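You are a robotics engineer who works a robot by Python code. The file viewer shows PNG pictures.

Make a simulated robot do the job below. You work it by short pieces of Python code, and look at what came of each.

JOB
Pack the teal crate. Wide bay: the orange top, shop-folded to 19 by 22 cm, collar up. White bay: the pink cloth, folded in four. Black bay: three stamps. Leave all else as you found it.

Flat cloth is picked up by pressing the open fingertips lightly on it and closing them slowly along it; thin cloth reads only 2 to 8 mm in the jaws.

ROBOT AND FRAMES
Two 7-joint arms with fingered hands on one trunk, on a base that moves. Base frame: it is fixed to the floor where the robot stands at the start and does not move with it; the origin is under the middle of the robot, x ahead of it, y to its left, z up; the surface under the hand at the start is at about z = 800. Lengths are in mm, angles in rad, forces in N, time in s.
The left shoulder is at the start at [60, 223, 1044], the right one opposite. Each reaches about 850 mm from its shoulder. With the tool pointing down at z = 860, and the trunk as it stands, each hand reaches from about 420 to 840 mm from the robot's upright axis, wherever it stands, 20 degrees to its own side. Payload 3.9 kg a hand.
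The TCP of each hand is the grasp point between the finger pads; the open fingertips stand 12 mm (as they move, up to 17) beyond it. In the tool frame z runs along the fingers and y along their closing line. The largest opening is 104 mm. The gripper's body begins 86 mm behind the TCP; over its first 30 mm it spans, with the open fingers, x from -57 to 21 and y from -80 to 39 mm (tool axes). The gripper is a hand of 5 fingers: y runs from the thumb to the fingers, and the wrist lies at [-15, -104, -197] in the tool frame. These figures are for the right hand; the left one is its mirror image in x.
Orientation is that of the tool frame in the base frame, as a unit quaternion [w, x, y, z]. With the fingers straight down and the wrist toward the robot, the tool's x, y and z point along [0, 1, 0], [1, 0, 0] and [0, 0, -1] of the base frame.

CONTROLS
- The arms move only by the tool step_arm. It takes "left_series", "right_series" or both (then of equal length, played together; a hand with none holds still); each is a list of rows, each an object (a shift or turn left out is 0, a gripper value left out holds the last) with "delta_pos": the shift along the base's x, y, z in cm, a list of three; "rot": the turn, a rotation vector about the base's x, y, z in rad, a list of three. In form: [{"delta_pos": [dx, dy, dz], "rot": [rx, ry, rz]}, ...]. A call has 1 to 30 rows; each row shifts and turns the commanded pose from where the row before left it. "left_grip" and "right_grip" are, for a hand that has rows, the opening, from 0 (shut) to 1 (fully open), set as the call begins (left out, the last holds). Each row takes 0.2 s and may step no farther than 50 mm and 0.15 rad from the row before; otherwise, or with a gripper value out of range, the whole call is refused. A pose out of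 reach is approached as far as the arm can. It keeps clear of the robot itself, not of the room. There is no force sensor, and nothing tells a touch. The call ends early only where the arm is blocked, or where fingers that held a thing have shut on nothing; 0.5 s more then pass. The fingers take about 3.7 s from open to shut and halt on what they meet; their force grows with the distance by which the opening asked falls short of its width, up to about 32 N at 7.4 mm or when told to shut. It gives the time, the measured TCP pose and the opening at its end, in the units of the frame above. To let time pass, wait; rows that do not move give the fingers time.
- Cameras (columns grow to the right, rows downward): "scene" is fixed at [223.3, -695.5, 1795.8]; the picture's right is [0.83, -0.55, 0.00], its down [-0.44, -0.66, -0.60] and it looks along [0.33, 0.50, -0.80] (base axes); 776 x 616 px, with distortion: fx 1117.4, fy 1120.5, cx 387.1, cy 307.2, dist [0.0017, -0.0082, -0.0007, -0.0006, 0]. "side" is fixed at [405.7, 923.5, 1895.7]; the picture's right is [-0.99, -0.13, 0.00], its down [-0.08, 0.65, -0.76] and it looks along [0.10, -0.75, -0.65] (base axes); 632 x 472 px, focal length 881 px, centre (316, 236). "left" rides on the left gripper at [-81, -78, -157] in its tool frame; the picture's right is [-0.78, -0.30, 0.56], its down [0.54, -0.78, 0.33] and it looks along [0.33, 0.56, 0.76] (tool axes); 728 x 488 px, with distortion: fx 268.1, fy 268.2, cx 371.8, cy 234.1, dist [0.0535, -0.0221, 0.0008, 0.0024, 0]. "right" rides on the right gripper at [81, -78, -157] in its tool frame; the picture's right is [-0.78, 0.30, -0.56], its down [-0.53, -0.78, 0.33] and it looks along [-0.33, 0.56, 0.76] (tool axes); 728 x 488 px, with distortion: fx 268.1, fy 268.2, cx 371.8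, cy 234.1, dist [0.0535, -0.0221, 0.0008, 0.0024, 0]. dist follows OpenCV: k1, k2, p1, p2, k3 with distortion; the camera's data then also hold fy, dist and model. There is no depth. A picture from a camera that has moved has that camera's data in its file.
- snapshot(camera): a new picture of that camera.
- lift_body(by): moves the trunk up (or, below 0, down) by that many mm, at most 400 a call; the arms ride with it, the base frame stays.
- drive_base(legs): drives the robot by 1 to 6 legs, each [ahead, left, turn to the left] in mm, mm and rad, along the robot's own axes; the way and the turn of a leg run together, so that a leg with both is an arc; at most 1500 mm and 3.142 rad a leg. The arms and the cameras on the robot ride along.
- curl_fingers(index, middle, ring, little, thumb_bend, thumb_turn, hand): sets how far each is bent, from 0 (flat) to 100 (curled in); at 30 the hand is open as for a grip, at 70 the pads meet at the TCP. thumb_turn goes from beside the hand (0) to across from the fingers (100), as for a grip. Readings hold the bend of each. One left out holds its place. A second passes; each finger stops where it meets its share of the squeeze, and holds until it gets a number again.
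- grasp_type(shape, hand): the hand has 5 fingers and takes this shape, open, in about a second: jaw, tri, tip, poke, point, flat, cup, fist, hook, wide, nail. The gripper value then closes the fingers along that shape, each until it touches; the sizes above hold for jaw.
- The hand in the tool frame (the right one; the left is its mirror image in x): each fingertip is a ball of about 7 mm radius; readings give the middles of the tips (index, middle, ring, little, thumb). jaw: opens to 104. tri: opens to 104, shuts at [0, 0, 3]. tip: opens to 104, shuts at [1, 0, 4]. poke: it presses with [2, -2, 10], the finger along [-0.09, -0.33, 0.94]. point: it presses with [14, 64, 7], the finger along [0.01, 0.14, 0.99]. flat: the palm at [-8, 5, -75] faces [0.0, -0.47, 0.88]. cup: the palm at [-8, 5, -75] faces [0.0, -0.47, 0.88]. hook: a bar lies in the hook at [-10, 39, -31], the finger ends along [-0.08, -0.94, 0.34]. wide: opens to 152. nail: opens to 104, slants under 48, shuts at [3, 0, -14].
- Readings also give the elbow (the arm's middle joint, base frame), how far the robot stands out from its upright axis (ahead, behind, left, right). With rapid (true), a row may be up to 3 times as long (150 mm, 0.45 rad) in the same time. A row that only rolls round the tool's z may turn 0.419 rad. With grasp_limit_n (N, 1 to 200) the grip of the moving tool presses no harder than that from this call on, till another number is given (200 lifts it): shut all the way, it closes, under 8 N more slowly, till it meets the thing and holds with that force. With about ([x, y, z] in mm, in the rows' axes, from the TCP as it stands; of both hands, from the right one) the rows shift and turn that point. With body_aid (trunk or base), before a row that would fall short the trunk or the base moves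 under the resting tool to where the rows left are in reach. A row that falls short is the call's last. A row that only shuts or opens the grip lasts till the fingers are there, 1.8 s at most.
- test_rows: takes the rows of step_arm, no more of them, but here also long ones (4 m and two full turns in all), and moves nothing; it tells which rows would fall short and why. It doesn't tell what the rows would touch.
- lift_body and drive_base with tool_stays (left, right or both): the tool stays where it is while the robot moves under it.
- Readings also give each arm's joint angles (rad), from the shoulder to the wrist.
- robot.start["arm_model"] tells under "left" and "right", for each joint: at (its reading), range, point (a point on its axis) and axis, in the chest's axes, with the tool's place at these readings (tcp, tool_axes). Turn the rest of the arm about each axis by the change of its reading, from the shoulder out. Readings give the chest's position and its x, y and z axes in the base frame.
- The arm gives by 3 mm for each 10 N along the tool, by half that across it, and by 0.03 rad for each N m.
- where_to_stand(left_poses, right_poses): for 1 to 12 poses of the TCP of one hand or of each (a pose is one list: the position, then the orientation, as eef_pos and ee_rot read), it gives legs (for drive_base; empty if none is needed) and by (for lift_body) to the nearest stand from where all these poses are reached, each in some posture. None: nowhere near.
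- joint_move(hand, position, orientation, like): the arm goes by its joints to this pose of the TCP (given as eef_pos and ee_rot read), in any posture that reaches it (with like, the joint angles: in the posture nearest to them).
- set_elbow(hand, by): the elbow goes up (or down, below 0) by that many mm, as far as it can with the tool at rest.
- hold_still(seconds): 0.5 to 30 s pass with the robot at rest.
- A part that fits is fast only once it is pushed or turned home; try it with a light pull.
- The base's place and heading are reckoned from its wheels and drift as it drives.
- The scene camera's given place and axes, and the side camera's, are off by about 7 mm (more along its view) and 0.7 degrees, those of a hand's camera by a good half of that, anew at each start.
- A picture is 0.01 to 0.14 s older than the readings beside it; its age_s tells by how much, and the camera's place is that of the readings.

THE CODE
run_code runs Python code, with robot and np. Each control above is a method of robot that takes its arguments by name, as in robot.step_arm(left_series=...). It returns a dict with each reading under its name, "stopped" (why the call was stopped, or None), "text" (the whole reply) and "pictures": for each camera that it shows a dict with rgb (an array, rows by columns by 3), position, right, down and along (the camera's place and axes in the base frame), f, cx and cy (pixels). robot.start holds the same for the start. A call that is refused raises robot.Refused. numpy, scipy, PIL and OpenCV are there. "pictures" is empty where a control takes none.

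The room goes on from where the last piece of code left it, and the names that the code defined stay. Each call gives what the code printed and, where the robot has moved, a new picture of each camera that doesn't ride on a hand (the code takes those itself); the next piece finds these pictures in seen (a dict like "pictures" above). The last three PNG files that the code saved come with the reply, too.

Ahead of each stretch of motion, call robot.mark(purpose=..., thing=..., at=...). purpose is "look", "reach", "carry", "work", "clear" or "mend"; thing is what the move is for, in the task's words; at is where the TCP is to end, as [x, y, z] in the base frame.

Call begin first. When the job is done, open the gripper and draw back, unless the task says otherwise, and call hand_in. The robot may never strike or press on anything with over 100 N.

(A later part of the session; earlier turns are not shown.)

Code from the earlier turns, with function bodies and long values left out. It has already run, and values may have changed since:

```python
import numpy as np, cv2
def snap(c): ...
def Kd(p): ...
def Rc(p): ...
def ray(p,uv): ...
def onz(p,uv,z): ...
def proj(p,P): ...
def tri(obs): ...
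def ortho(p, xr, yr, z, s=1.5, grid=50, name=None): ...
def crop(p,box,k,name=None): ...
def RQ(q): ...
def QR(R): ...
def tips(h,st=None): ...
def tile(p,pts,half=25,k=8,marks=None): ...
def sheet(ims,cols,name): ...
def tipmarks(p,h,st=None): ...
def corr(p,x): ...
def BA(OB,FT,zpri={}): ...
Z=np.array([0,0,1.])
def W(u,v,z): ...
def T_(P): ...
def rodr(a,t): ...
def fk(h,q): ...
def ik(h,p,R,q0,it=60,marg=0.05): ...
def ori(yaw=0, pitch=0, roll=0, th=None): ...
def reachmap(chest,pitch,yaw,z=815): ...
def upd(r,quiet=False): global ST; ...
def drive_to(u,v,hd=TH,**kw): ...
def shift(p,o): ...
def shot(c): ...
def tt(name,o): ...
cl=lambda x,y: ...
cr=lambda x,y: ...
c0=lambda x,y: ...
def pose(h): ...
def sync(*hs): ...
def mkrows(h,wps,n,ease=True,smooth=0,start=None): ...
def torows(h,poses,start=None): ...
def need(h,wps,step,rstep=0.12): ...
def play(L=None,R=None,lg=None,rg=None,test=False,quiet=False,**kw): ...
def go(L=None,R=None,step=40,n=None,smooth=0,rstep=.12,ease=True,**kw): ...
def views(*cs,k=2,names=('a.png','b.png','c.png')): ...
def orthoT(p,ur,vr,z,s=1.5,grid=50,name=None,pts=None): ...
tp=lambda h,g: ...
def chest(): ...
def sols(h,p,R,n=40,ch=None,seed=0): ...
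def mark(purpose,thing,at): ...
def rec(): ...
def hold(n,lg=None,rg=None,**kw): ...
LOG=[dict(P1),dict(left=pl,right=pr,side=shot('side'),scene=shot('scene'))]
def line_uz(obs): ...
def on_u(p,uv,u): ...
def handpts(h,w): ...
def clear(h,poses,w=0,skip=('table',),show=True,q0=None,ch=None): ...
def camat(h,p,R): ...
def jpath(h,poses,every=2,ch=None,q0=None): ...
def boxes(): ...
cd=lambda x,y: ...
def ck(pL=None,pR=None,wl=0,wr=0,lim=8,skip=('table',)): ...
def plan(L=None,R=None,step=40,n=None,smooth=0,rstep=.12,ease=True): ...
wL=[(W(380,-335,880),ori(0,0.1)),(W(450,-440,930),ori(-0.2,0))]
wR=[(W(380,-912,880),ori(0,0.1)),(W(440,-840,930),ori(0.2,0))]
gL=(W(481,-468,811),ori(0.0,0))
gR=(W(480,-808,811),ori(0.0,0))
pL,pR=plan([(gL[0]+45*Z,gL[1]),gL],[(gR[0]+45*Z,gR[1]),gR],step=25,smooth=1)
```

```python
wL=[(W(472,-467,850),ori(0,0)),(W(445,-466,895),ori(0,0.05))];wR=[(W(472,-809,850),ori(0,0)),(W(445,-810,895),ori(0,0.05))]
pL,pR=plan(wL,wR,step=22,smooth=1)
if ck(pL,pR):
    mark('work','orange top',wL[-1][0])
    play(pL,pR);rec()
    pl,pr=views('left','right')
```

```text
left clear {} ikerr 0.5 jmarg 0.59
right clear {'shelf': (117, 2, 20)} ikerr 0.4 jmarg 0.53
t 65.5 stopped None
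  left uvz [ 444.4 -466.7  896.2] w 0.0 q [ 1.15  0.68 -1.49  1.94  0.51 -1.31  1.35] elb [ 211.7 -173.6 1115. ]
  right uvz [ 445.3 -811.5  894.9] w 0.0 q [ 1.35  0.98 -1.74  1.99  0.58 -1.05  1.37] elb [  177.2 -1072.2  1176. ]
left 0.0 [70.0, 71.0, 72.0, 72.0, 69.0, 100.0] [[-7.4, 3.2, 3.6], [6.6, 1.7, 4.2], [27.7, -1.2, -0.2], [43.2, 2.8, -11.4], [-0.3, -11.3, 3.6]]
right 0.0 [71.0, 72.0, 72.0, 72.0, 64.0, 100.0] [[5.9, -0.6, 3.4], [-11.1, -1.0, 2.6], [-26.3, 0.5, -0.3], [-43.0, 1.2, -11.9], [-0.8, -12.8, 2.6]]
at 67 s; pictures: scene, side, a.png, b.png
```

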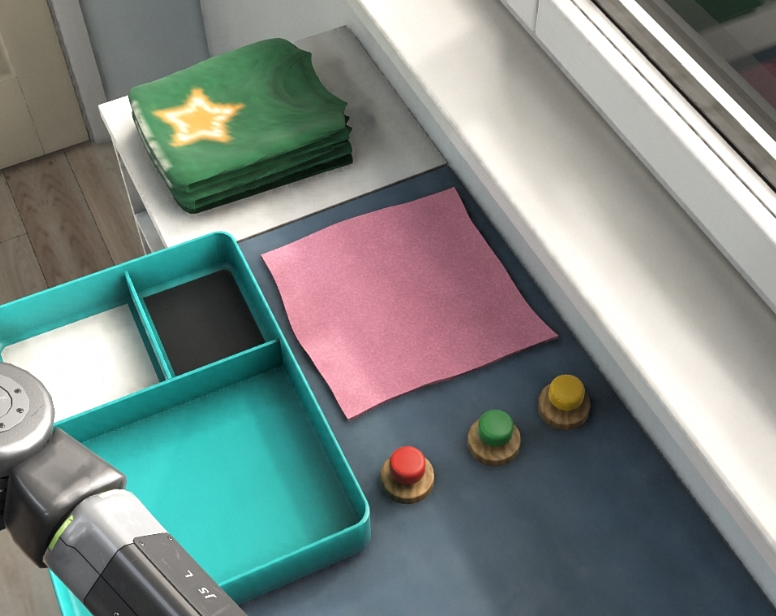

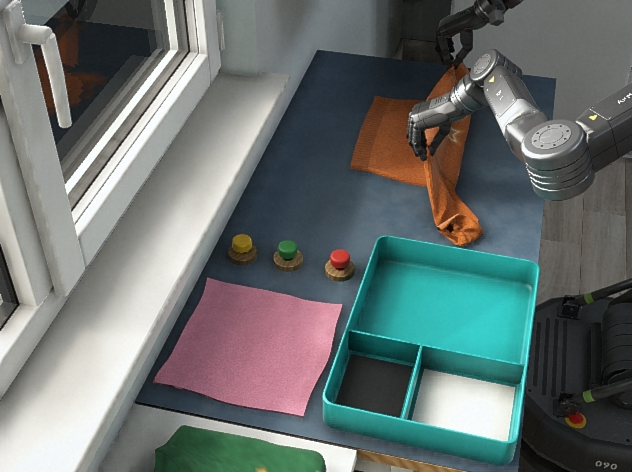

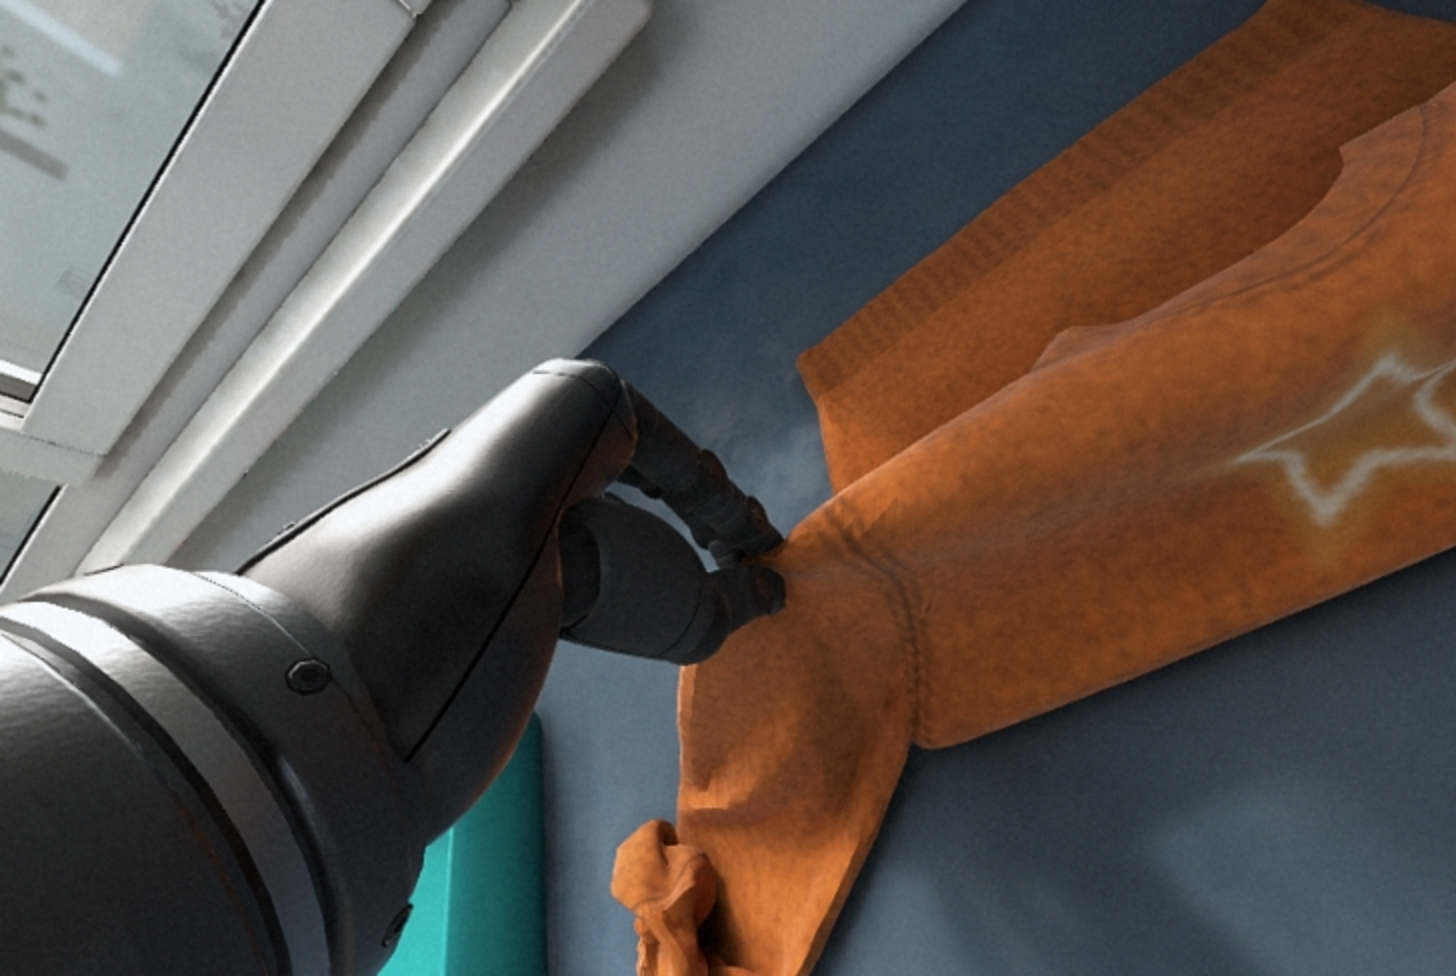

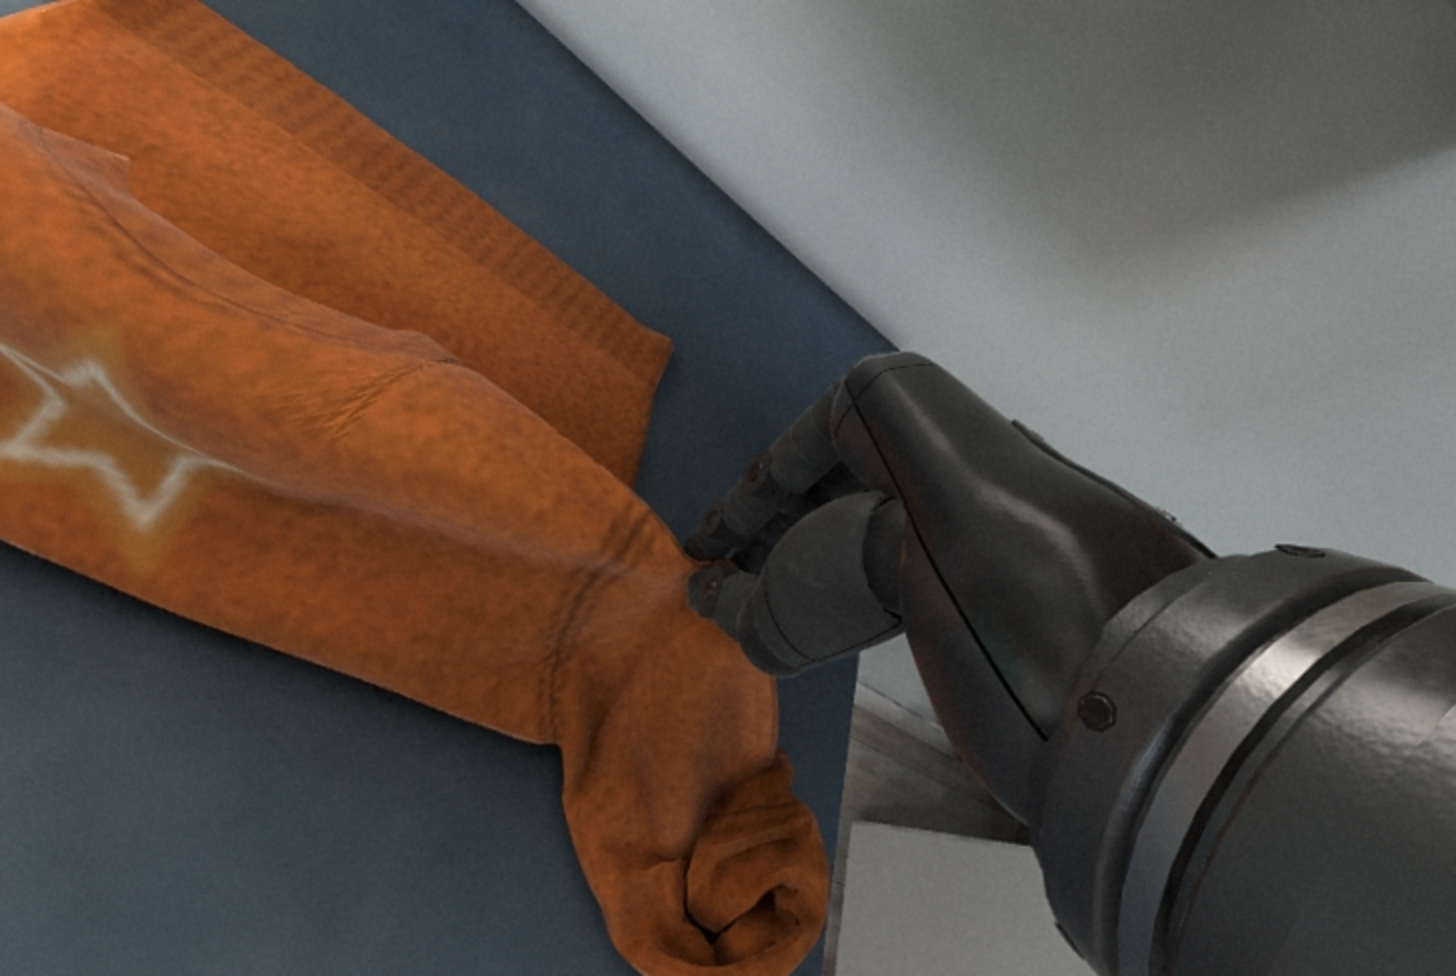

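```python
wL=[(W(400,-464,920),ori(-0.1,0.25)),(W(350,-463,922),ori(-0.15,0.5)),(W(300,-463,895),ori(-0.2,0.6))]
wR=[(W(400,-812,920),ori(0.1,0.25)),(W(350,-813,922),ori(0.15,0.5)),(W(300,-813,895),ori(0.2,0.6))]
pL,pR=plan(wL,wR,step=25,smooth=1,rstep=.1)
jpath('left',pL,3)
if ck(pL,pR):
    mark('work','orange top',wL[-1][0])
    play(pL,pR)
    pl,pr=views('left','right');pd=shot('side');crop(pd,(320,40,580,260),5,'c.png')
```

```text
0 [ 434.5 -465.5  900.8] [ 1.14  0.71 -1.5   1.99  0.46 -1.31  1.37] 0.0 [ 205.5 -166.  1114.3]
3 [ 386.6 -463.7  920.2] [ 1.04  0.84 -1.56  2.27  0.08 -1.32  1.48] 0.0 [ 169.2 -134.8 1105.4]
6 [ 332.7 -463.   912.1] [ 0.85  0.92 -1.69  2.4  -0.45 -1.35  1.61] 0.0 [ 126.8 -118.4 1079.1]
8 [ 300. -463.  895.] [ 0.74  0.94 -1.78  2.4  -0.71 -1.35  1.68] 0.0 [ 104.4 -113.6 1066. ]
left clear {} ikerr 0.0 jmarg 0.11
right clear {} ikerr 0.0 jmarg 0.1
t 69.9 stopped None
  left uvz [ 299.5 -464.4  896.5] w 0.0 q [ 0.74  0.94 -1.78  2.4  -0.7  -1.35  1.67] elb [ 105.4 -114.6 1067. ]
  right uvz [ 301.1 -814.5  894.8] w 0.0 q [ 0.84  1.31 -1.9   2.4  -0.84 -1.1   1.94] elb [   55.9 -1125.   1150. ]
at 71 s; pictures: scene, side, a.png, b.png, c.png
```

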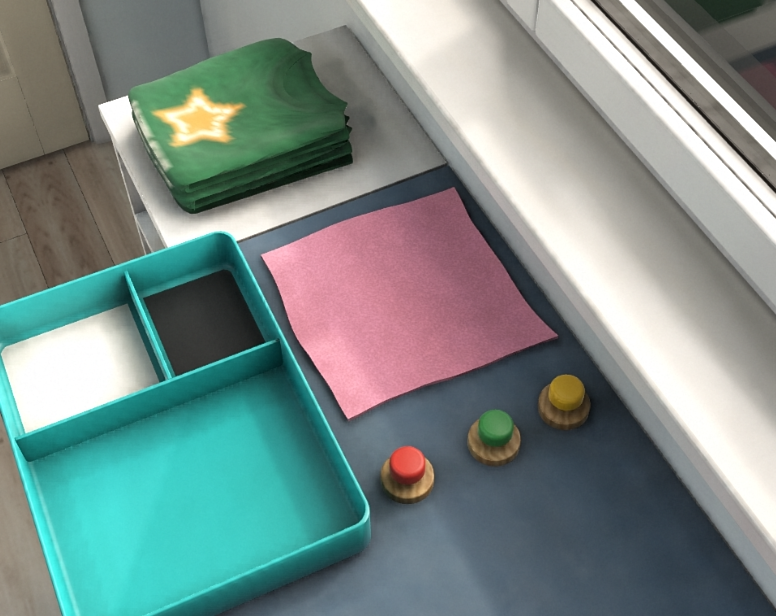

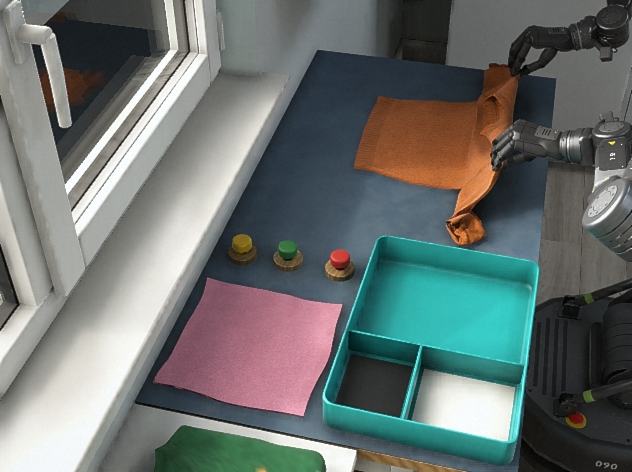

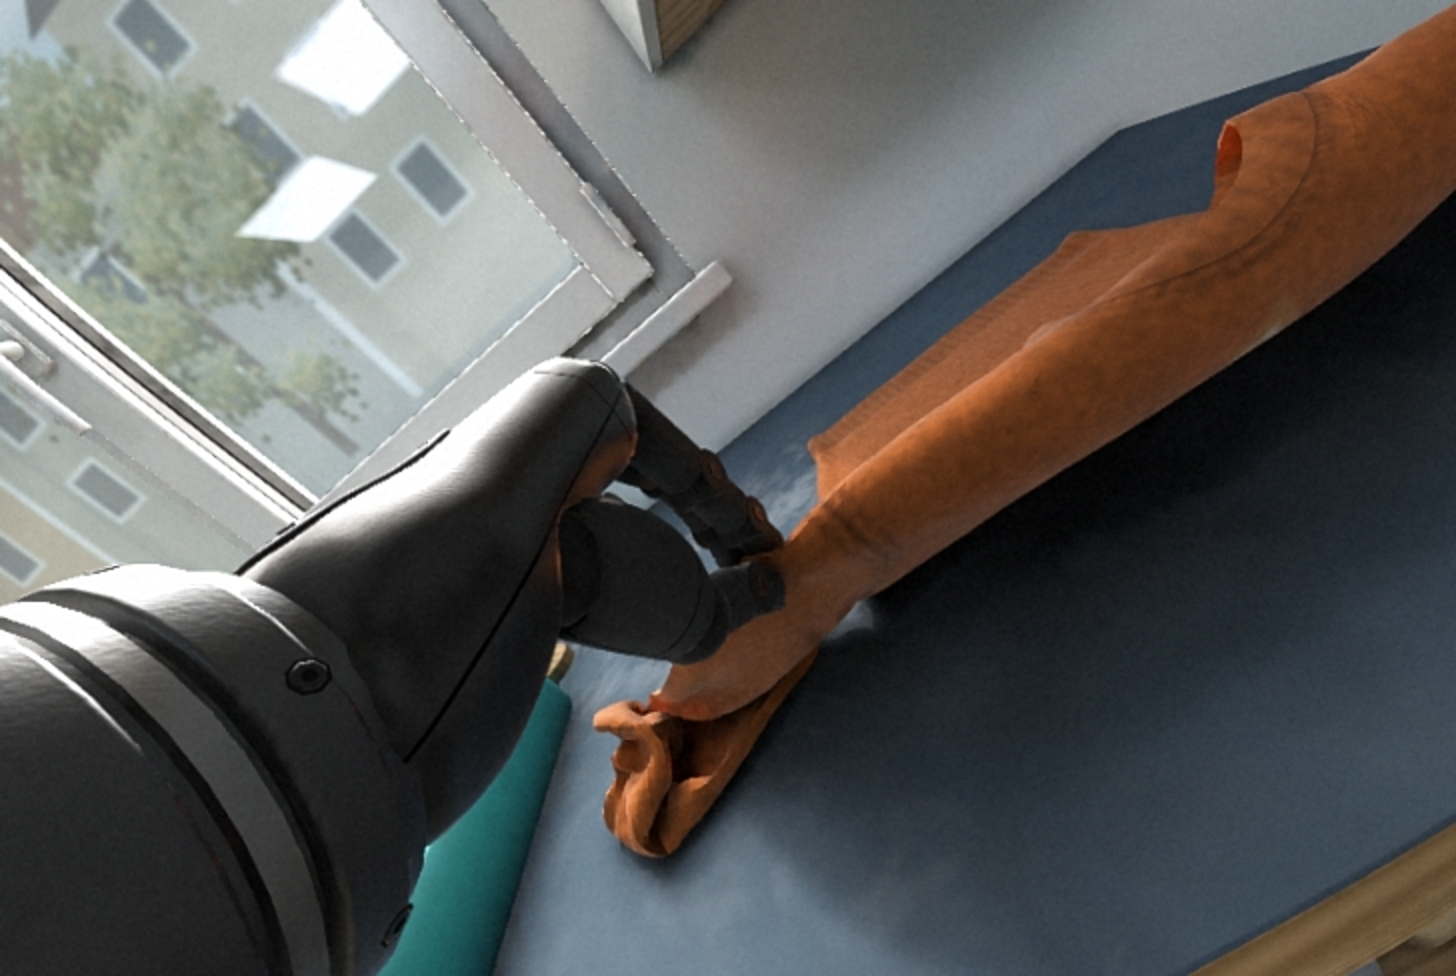

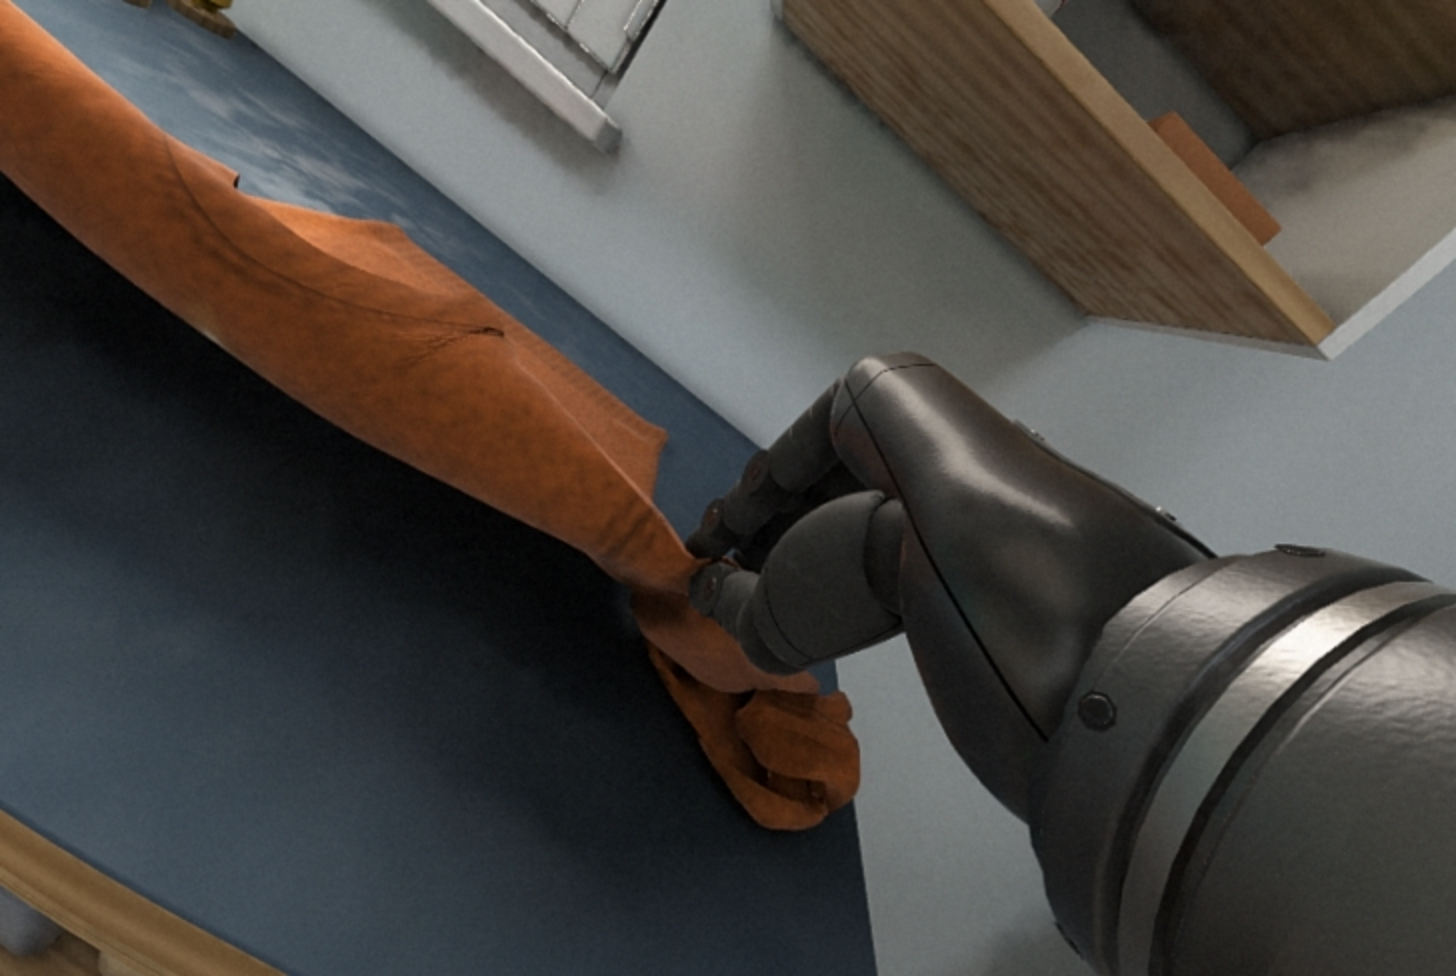

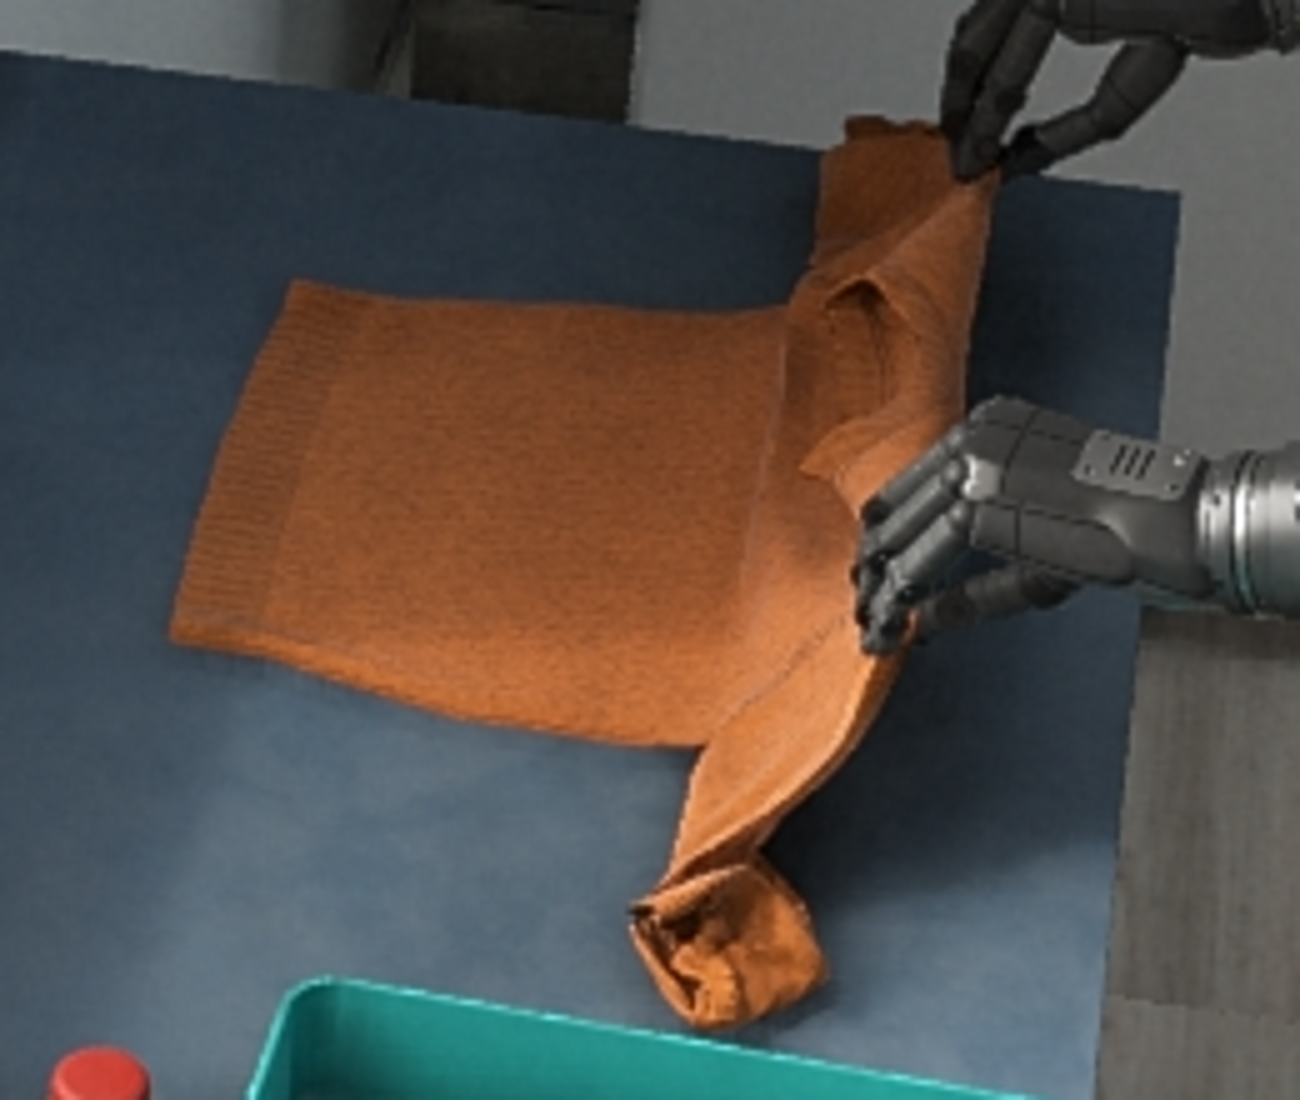

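```python
wL=[(W(268,-463,858),ori(-0.2,0.6)),(W(253,-463,826),ori(-0.2,0.6))]
wR=[(W(268,-813,858),ori(0.2,0.6)),(W(253,-813,826),ori(0.2,0.6))]
pL,pR=plan(wL,wR,step=25,smooth=1,rstep=.1)
if ck(pL,pR):
    mark('work','orange top',wL[-1][0])
    play(pL,pR)
    pl,pr=views('left','right');pd=shot('side');crop(pd,(320,40,580,260),5,'c.png')
```

```text
left clear {} ikerr 0.4 jmarg 0.13
right clear {} ikerr 0.4 jmarg 0.13
t 72.6 stopped None
  left uvz [ 252.7 -463.9  828. ] w 0.0 q [ 0.58  0.89 -1.89  2.25 -0.96 -1.39  1.81] elb [  83.6 -125.4 1034. ]
  right uvz [ 253.4 -813.9  826.3] w 0.0 q [ 0.68  1.19 -2.01  2.25 -1.09 -1.25  2.08] elb [   62.4 -1112.1  1110. ]
at 73 s; pictures: scene, side, a.png, b.png, c.png
```

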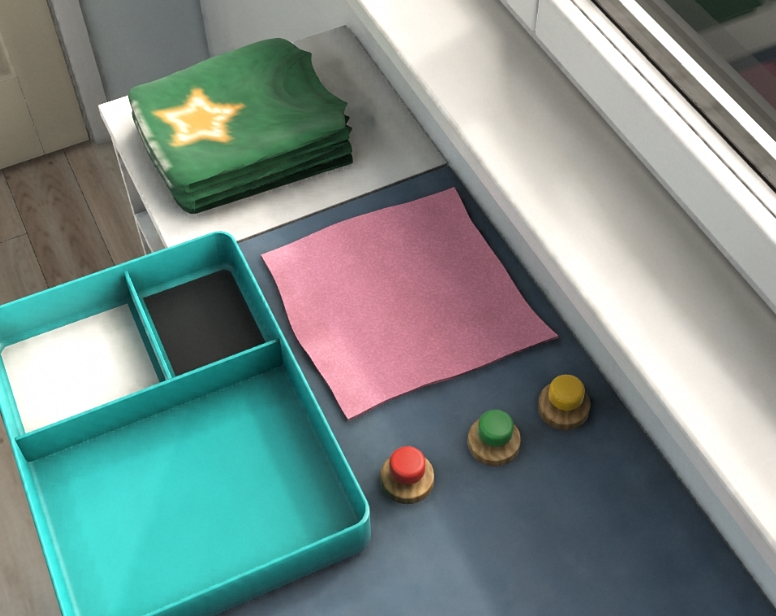

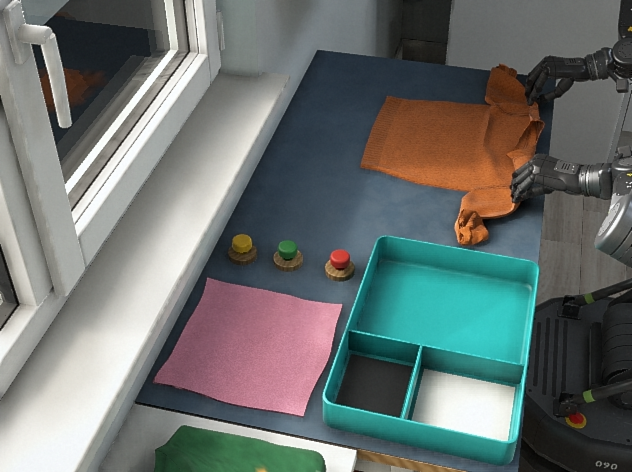

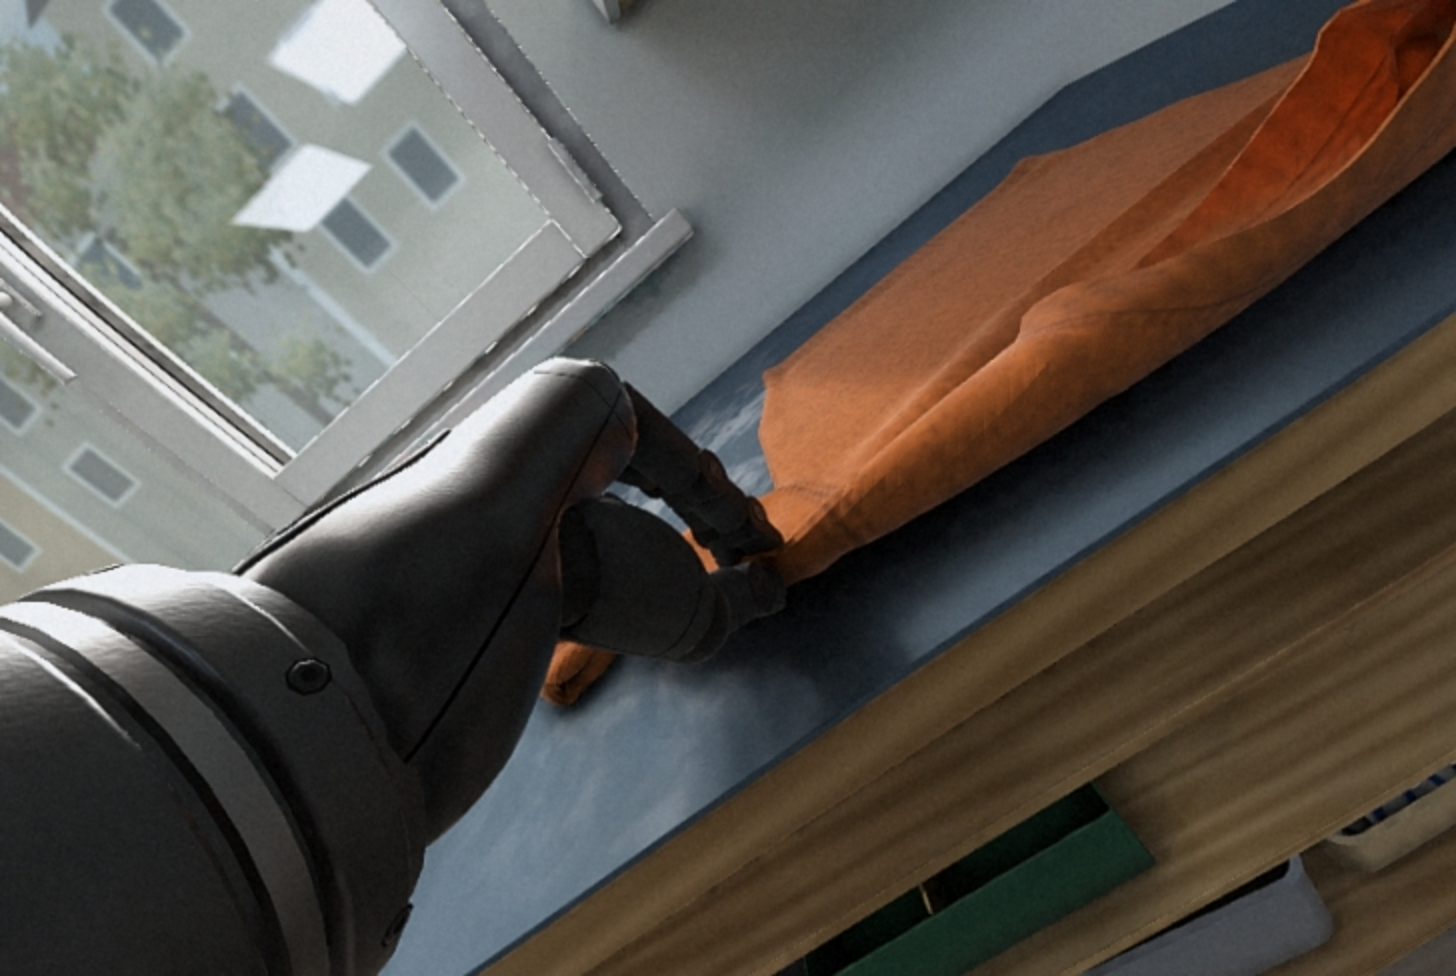

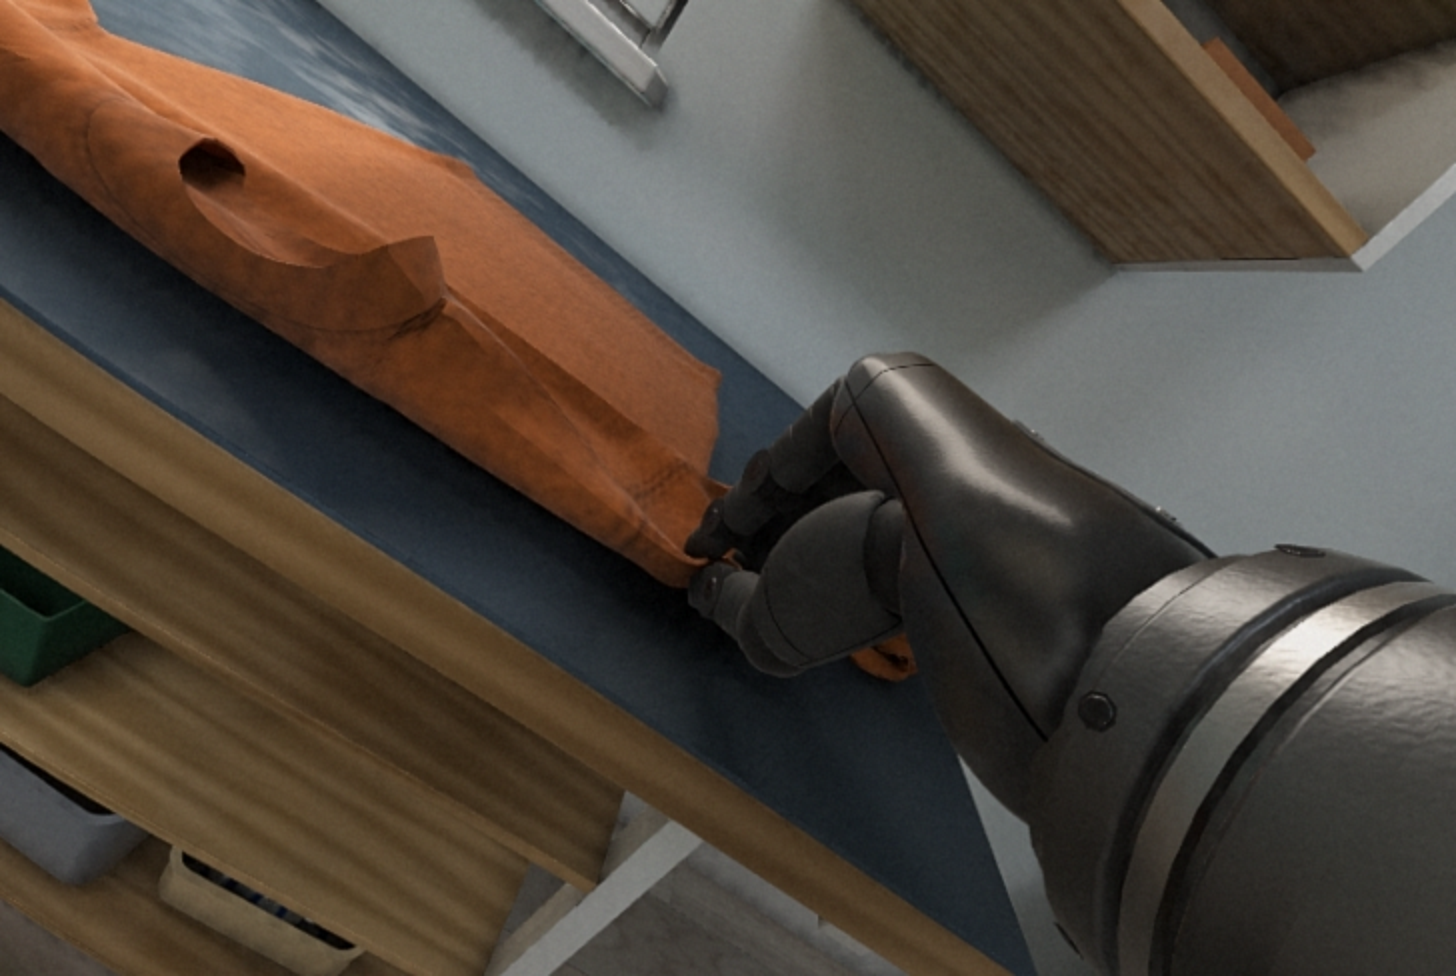

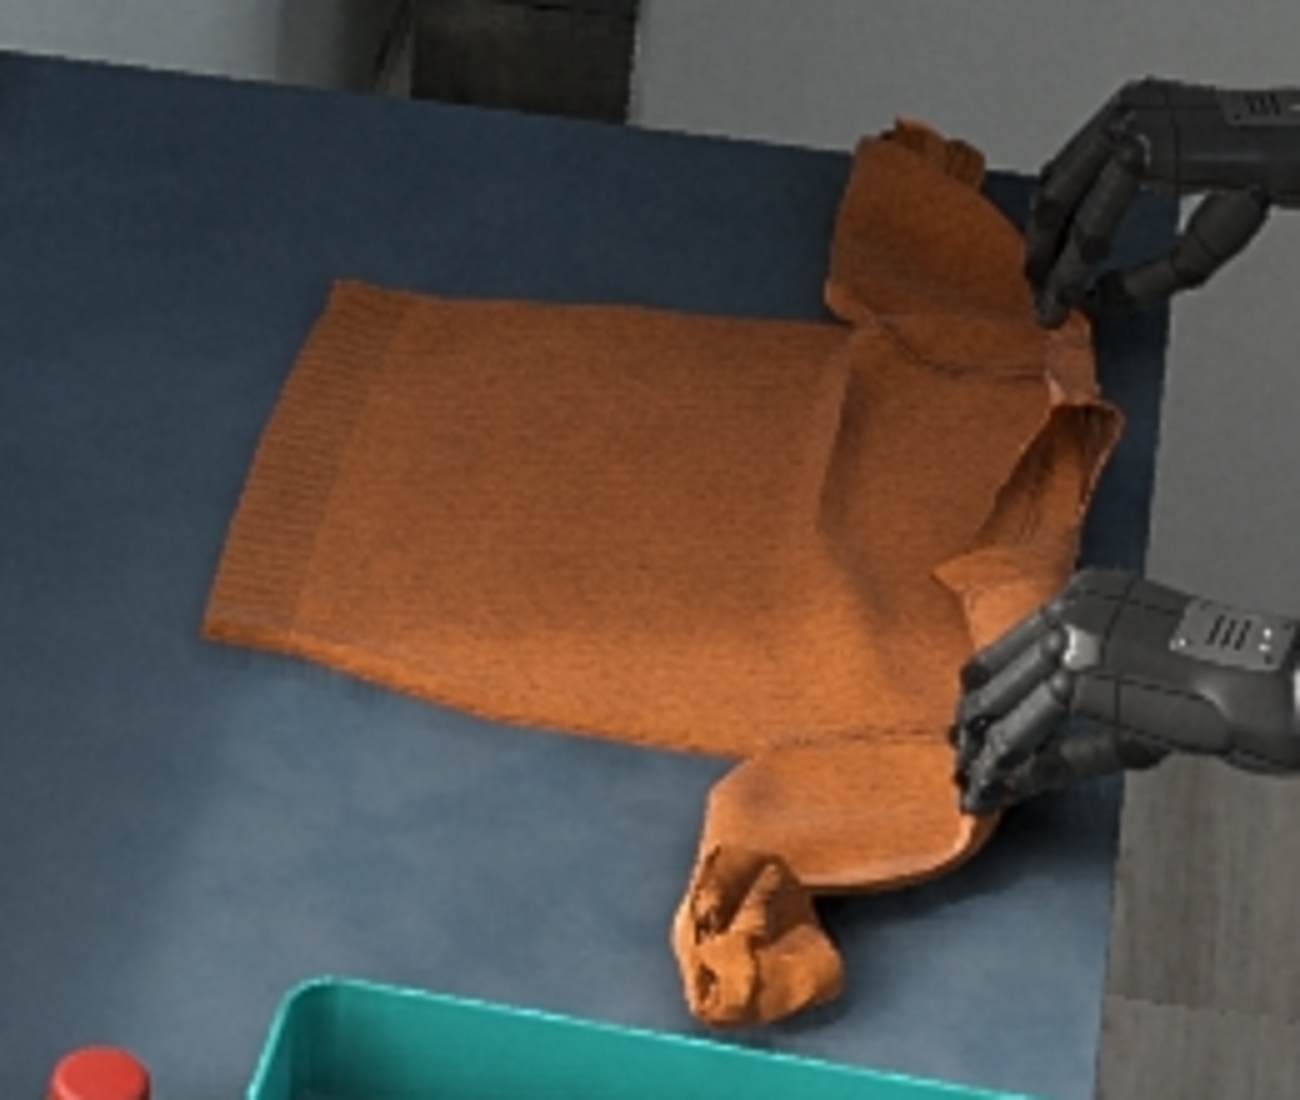

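```python
mark('clear','orange top',W(300,-420,930))
hold(1,lg=0.3,rg=0.3)
wL=[(W(243,-455,862),ori(-0.2,0.5)),(W(290,-420,950),ori(-0.3,0.0))]
wR=[(W(243,-821,862),ori(0.2,0.5)),(W(290,-850,950),ori(0.3,0.0))]
pL,pR=plan(wL,wR,step=30,smooth=1,rstep=.1)
if ck(pL,pR,50,50):
    play(pL,pR,lg=0.5,rg=0.5)
    pd=shot('side');pl,pr=shot('left'),shot('right');LOG.append(dict(left=pl,right=pr,side=pd))
    crop(pl,(0,0,728,488),2,'a.png');crop(pr,(0,0,728,488),2,'b.png')
    orthoT(pd,(120,700),(-1000,-230),806,s=1.8,name='c.png')
```

```text
t 74.6 stopped None
  left uvz [ 252.9 -463.7  828.2] w 32.5 q [ 0.58  0.89 -1.89  2.25 -0.96 -1.38  1.81] elb [  83.4 -124.4 1035. ]
  right uvz [ 253.5 -814.   826.6] w 30.1 q [ 0.68  1.2  -2.01  2.25 -1.09 -1.25  2.08] elb [   62.4 -1112.1  1111. ]
left clear {} ikerr 40.6 jmarg 0.09
right clear {} ikerr 31.5 jmarg 0.04
left hand would fall short: row 4, 5, 6, 7, 8 (row 4: joint 4 at its end (1 is at the shoulder); short by 19.0 mm and 0.087 rad; another posture of the arm reaches the last pose; with body_aid the robot looks for a place from which the rows are in reach)
right hand would fall short: row 4, 5, 6, 7, 8 (row 4: joint 4 at its end (1 is at the shoulder); short by 10.0 mm and 0.052 rad; another posture of the arm reaches the last pose; with body_aid the robot looks for a place from which the rows are in reach)
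left
at 75 s; pictures: scene, side
```

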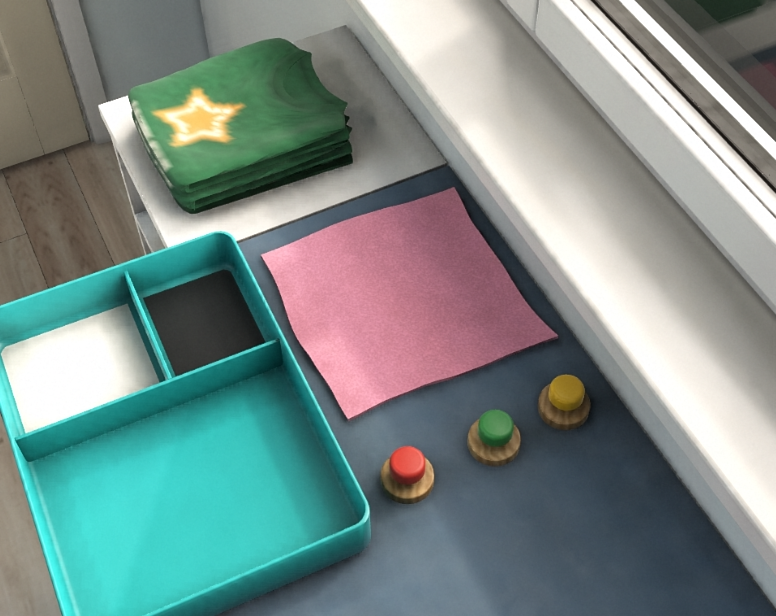

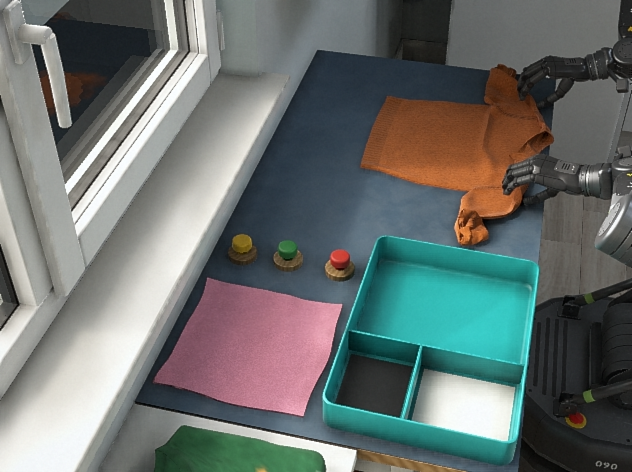

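```python
wL=[(W(258,-455,865),ori(-0.2,0.5)),(W(345,-370,950),ori(-0.4,0.0))]
wR=[(W(258,-821,865),ori(0.2,0.5)),(W(350,-900,960),ori(0.4,0.0))]
pL,pR=plan(wL,wR,step=35,smooth=1,rstep=.12)
if ck(pL,pR,50,50):
    mark('reach','orange top',wL[-1][0])
    play(pL,pR,lg=0.6,rg=0.6)
    pd=shot('side');pl,pr=shot('left'),shot('right');LOG.append(dict(left=pl,right=pr,side=pd))
    crop(pl,(0,0,728,488),2,'a.png');crop(pr,(0,0,728,488),2,'b.png')
    orthoT(pd,(120,700),(-1000,-230),806,s=1.8,name='c.png')
```

```text
left clear {} ikerr 0.2 jmarg 0.03
right clear {} ikerr 0.4 jmarg 0.06
t 77.6 stopped None
  left uvz [ 344.5 -371.   951.2] w 61.2 q [ 1.4   1.23 -1.66  2.29  0.87 -0.94  0.86] elb [  92.   -64.9 1199. ]
  right uvz [ 351.1 -900.3  960.2] w 61.9 q [ 1.35  1.5  -1.57  2.21  1.12 -0.8   0.48] elb [   27.6 -1139.7  1214. ]
at 78 s; pictures: scene, side, a.png, b.png, c.png
```

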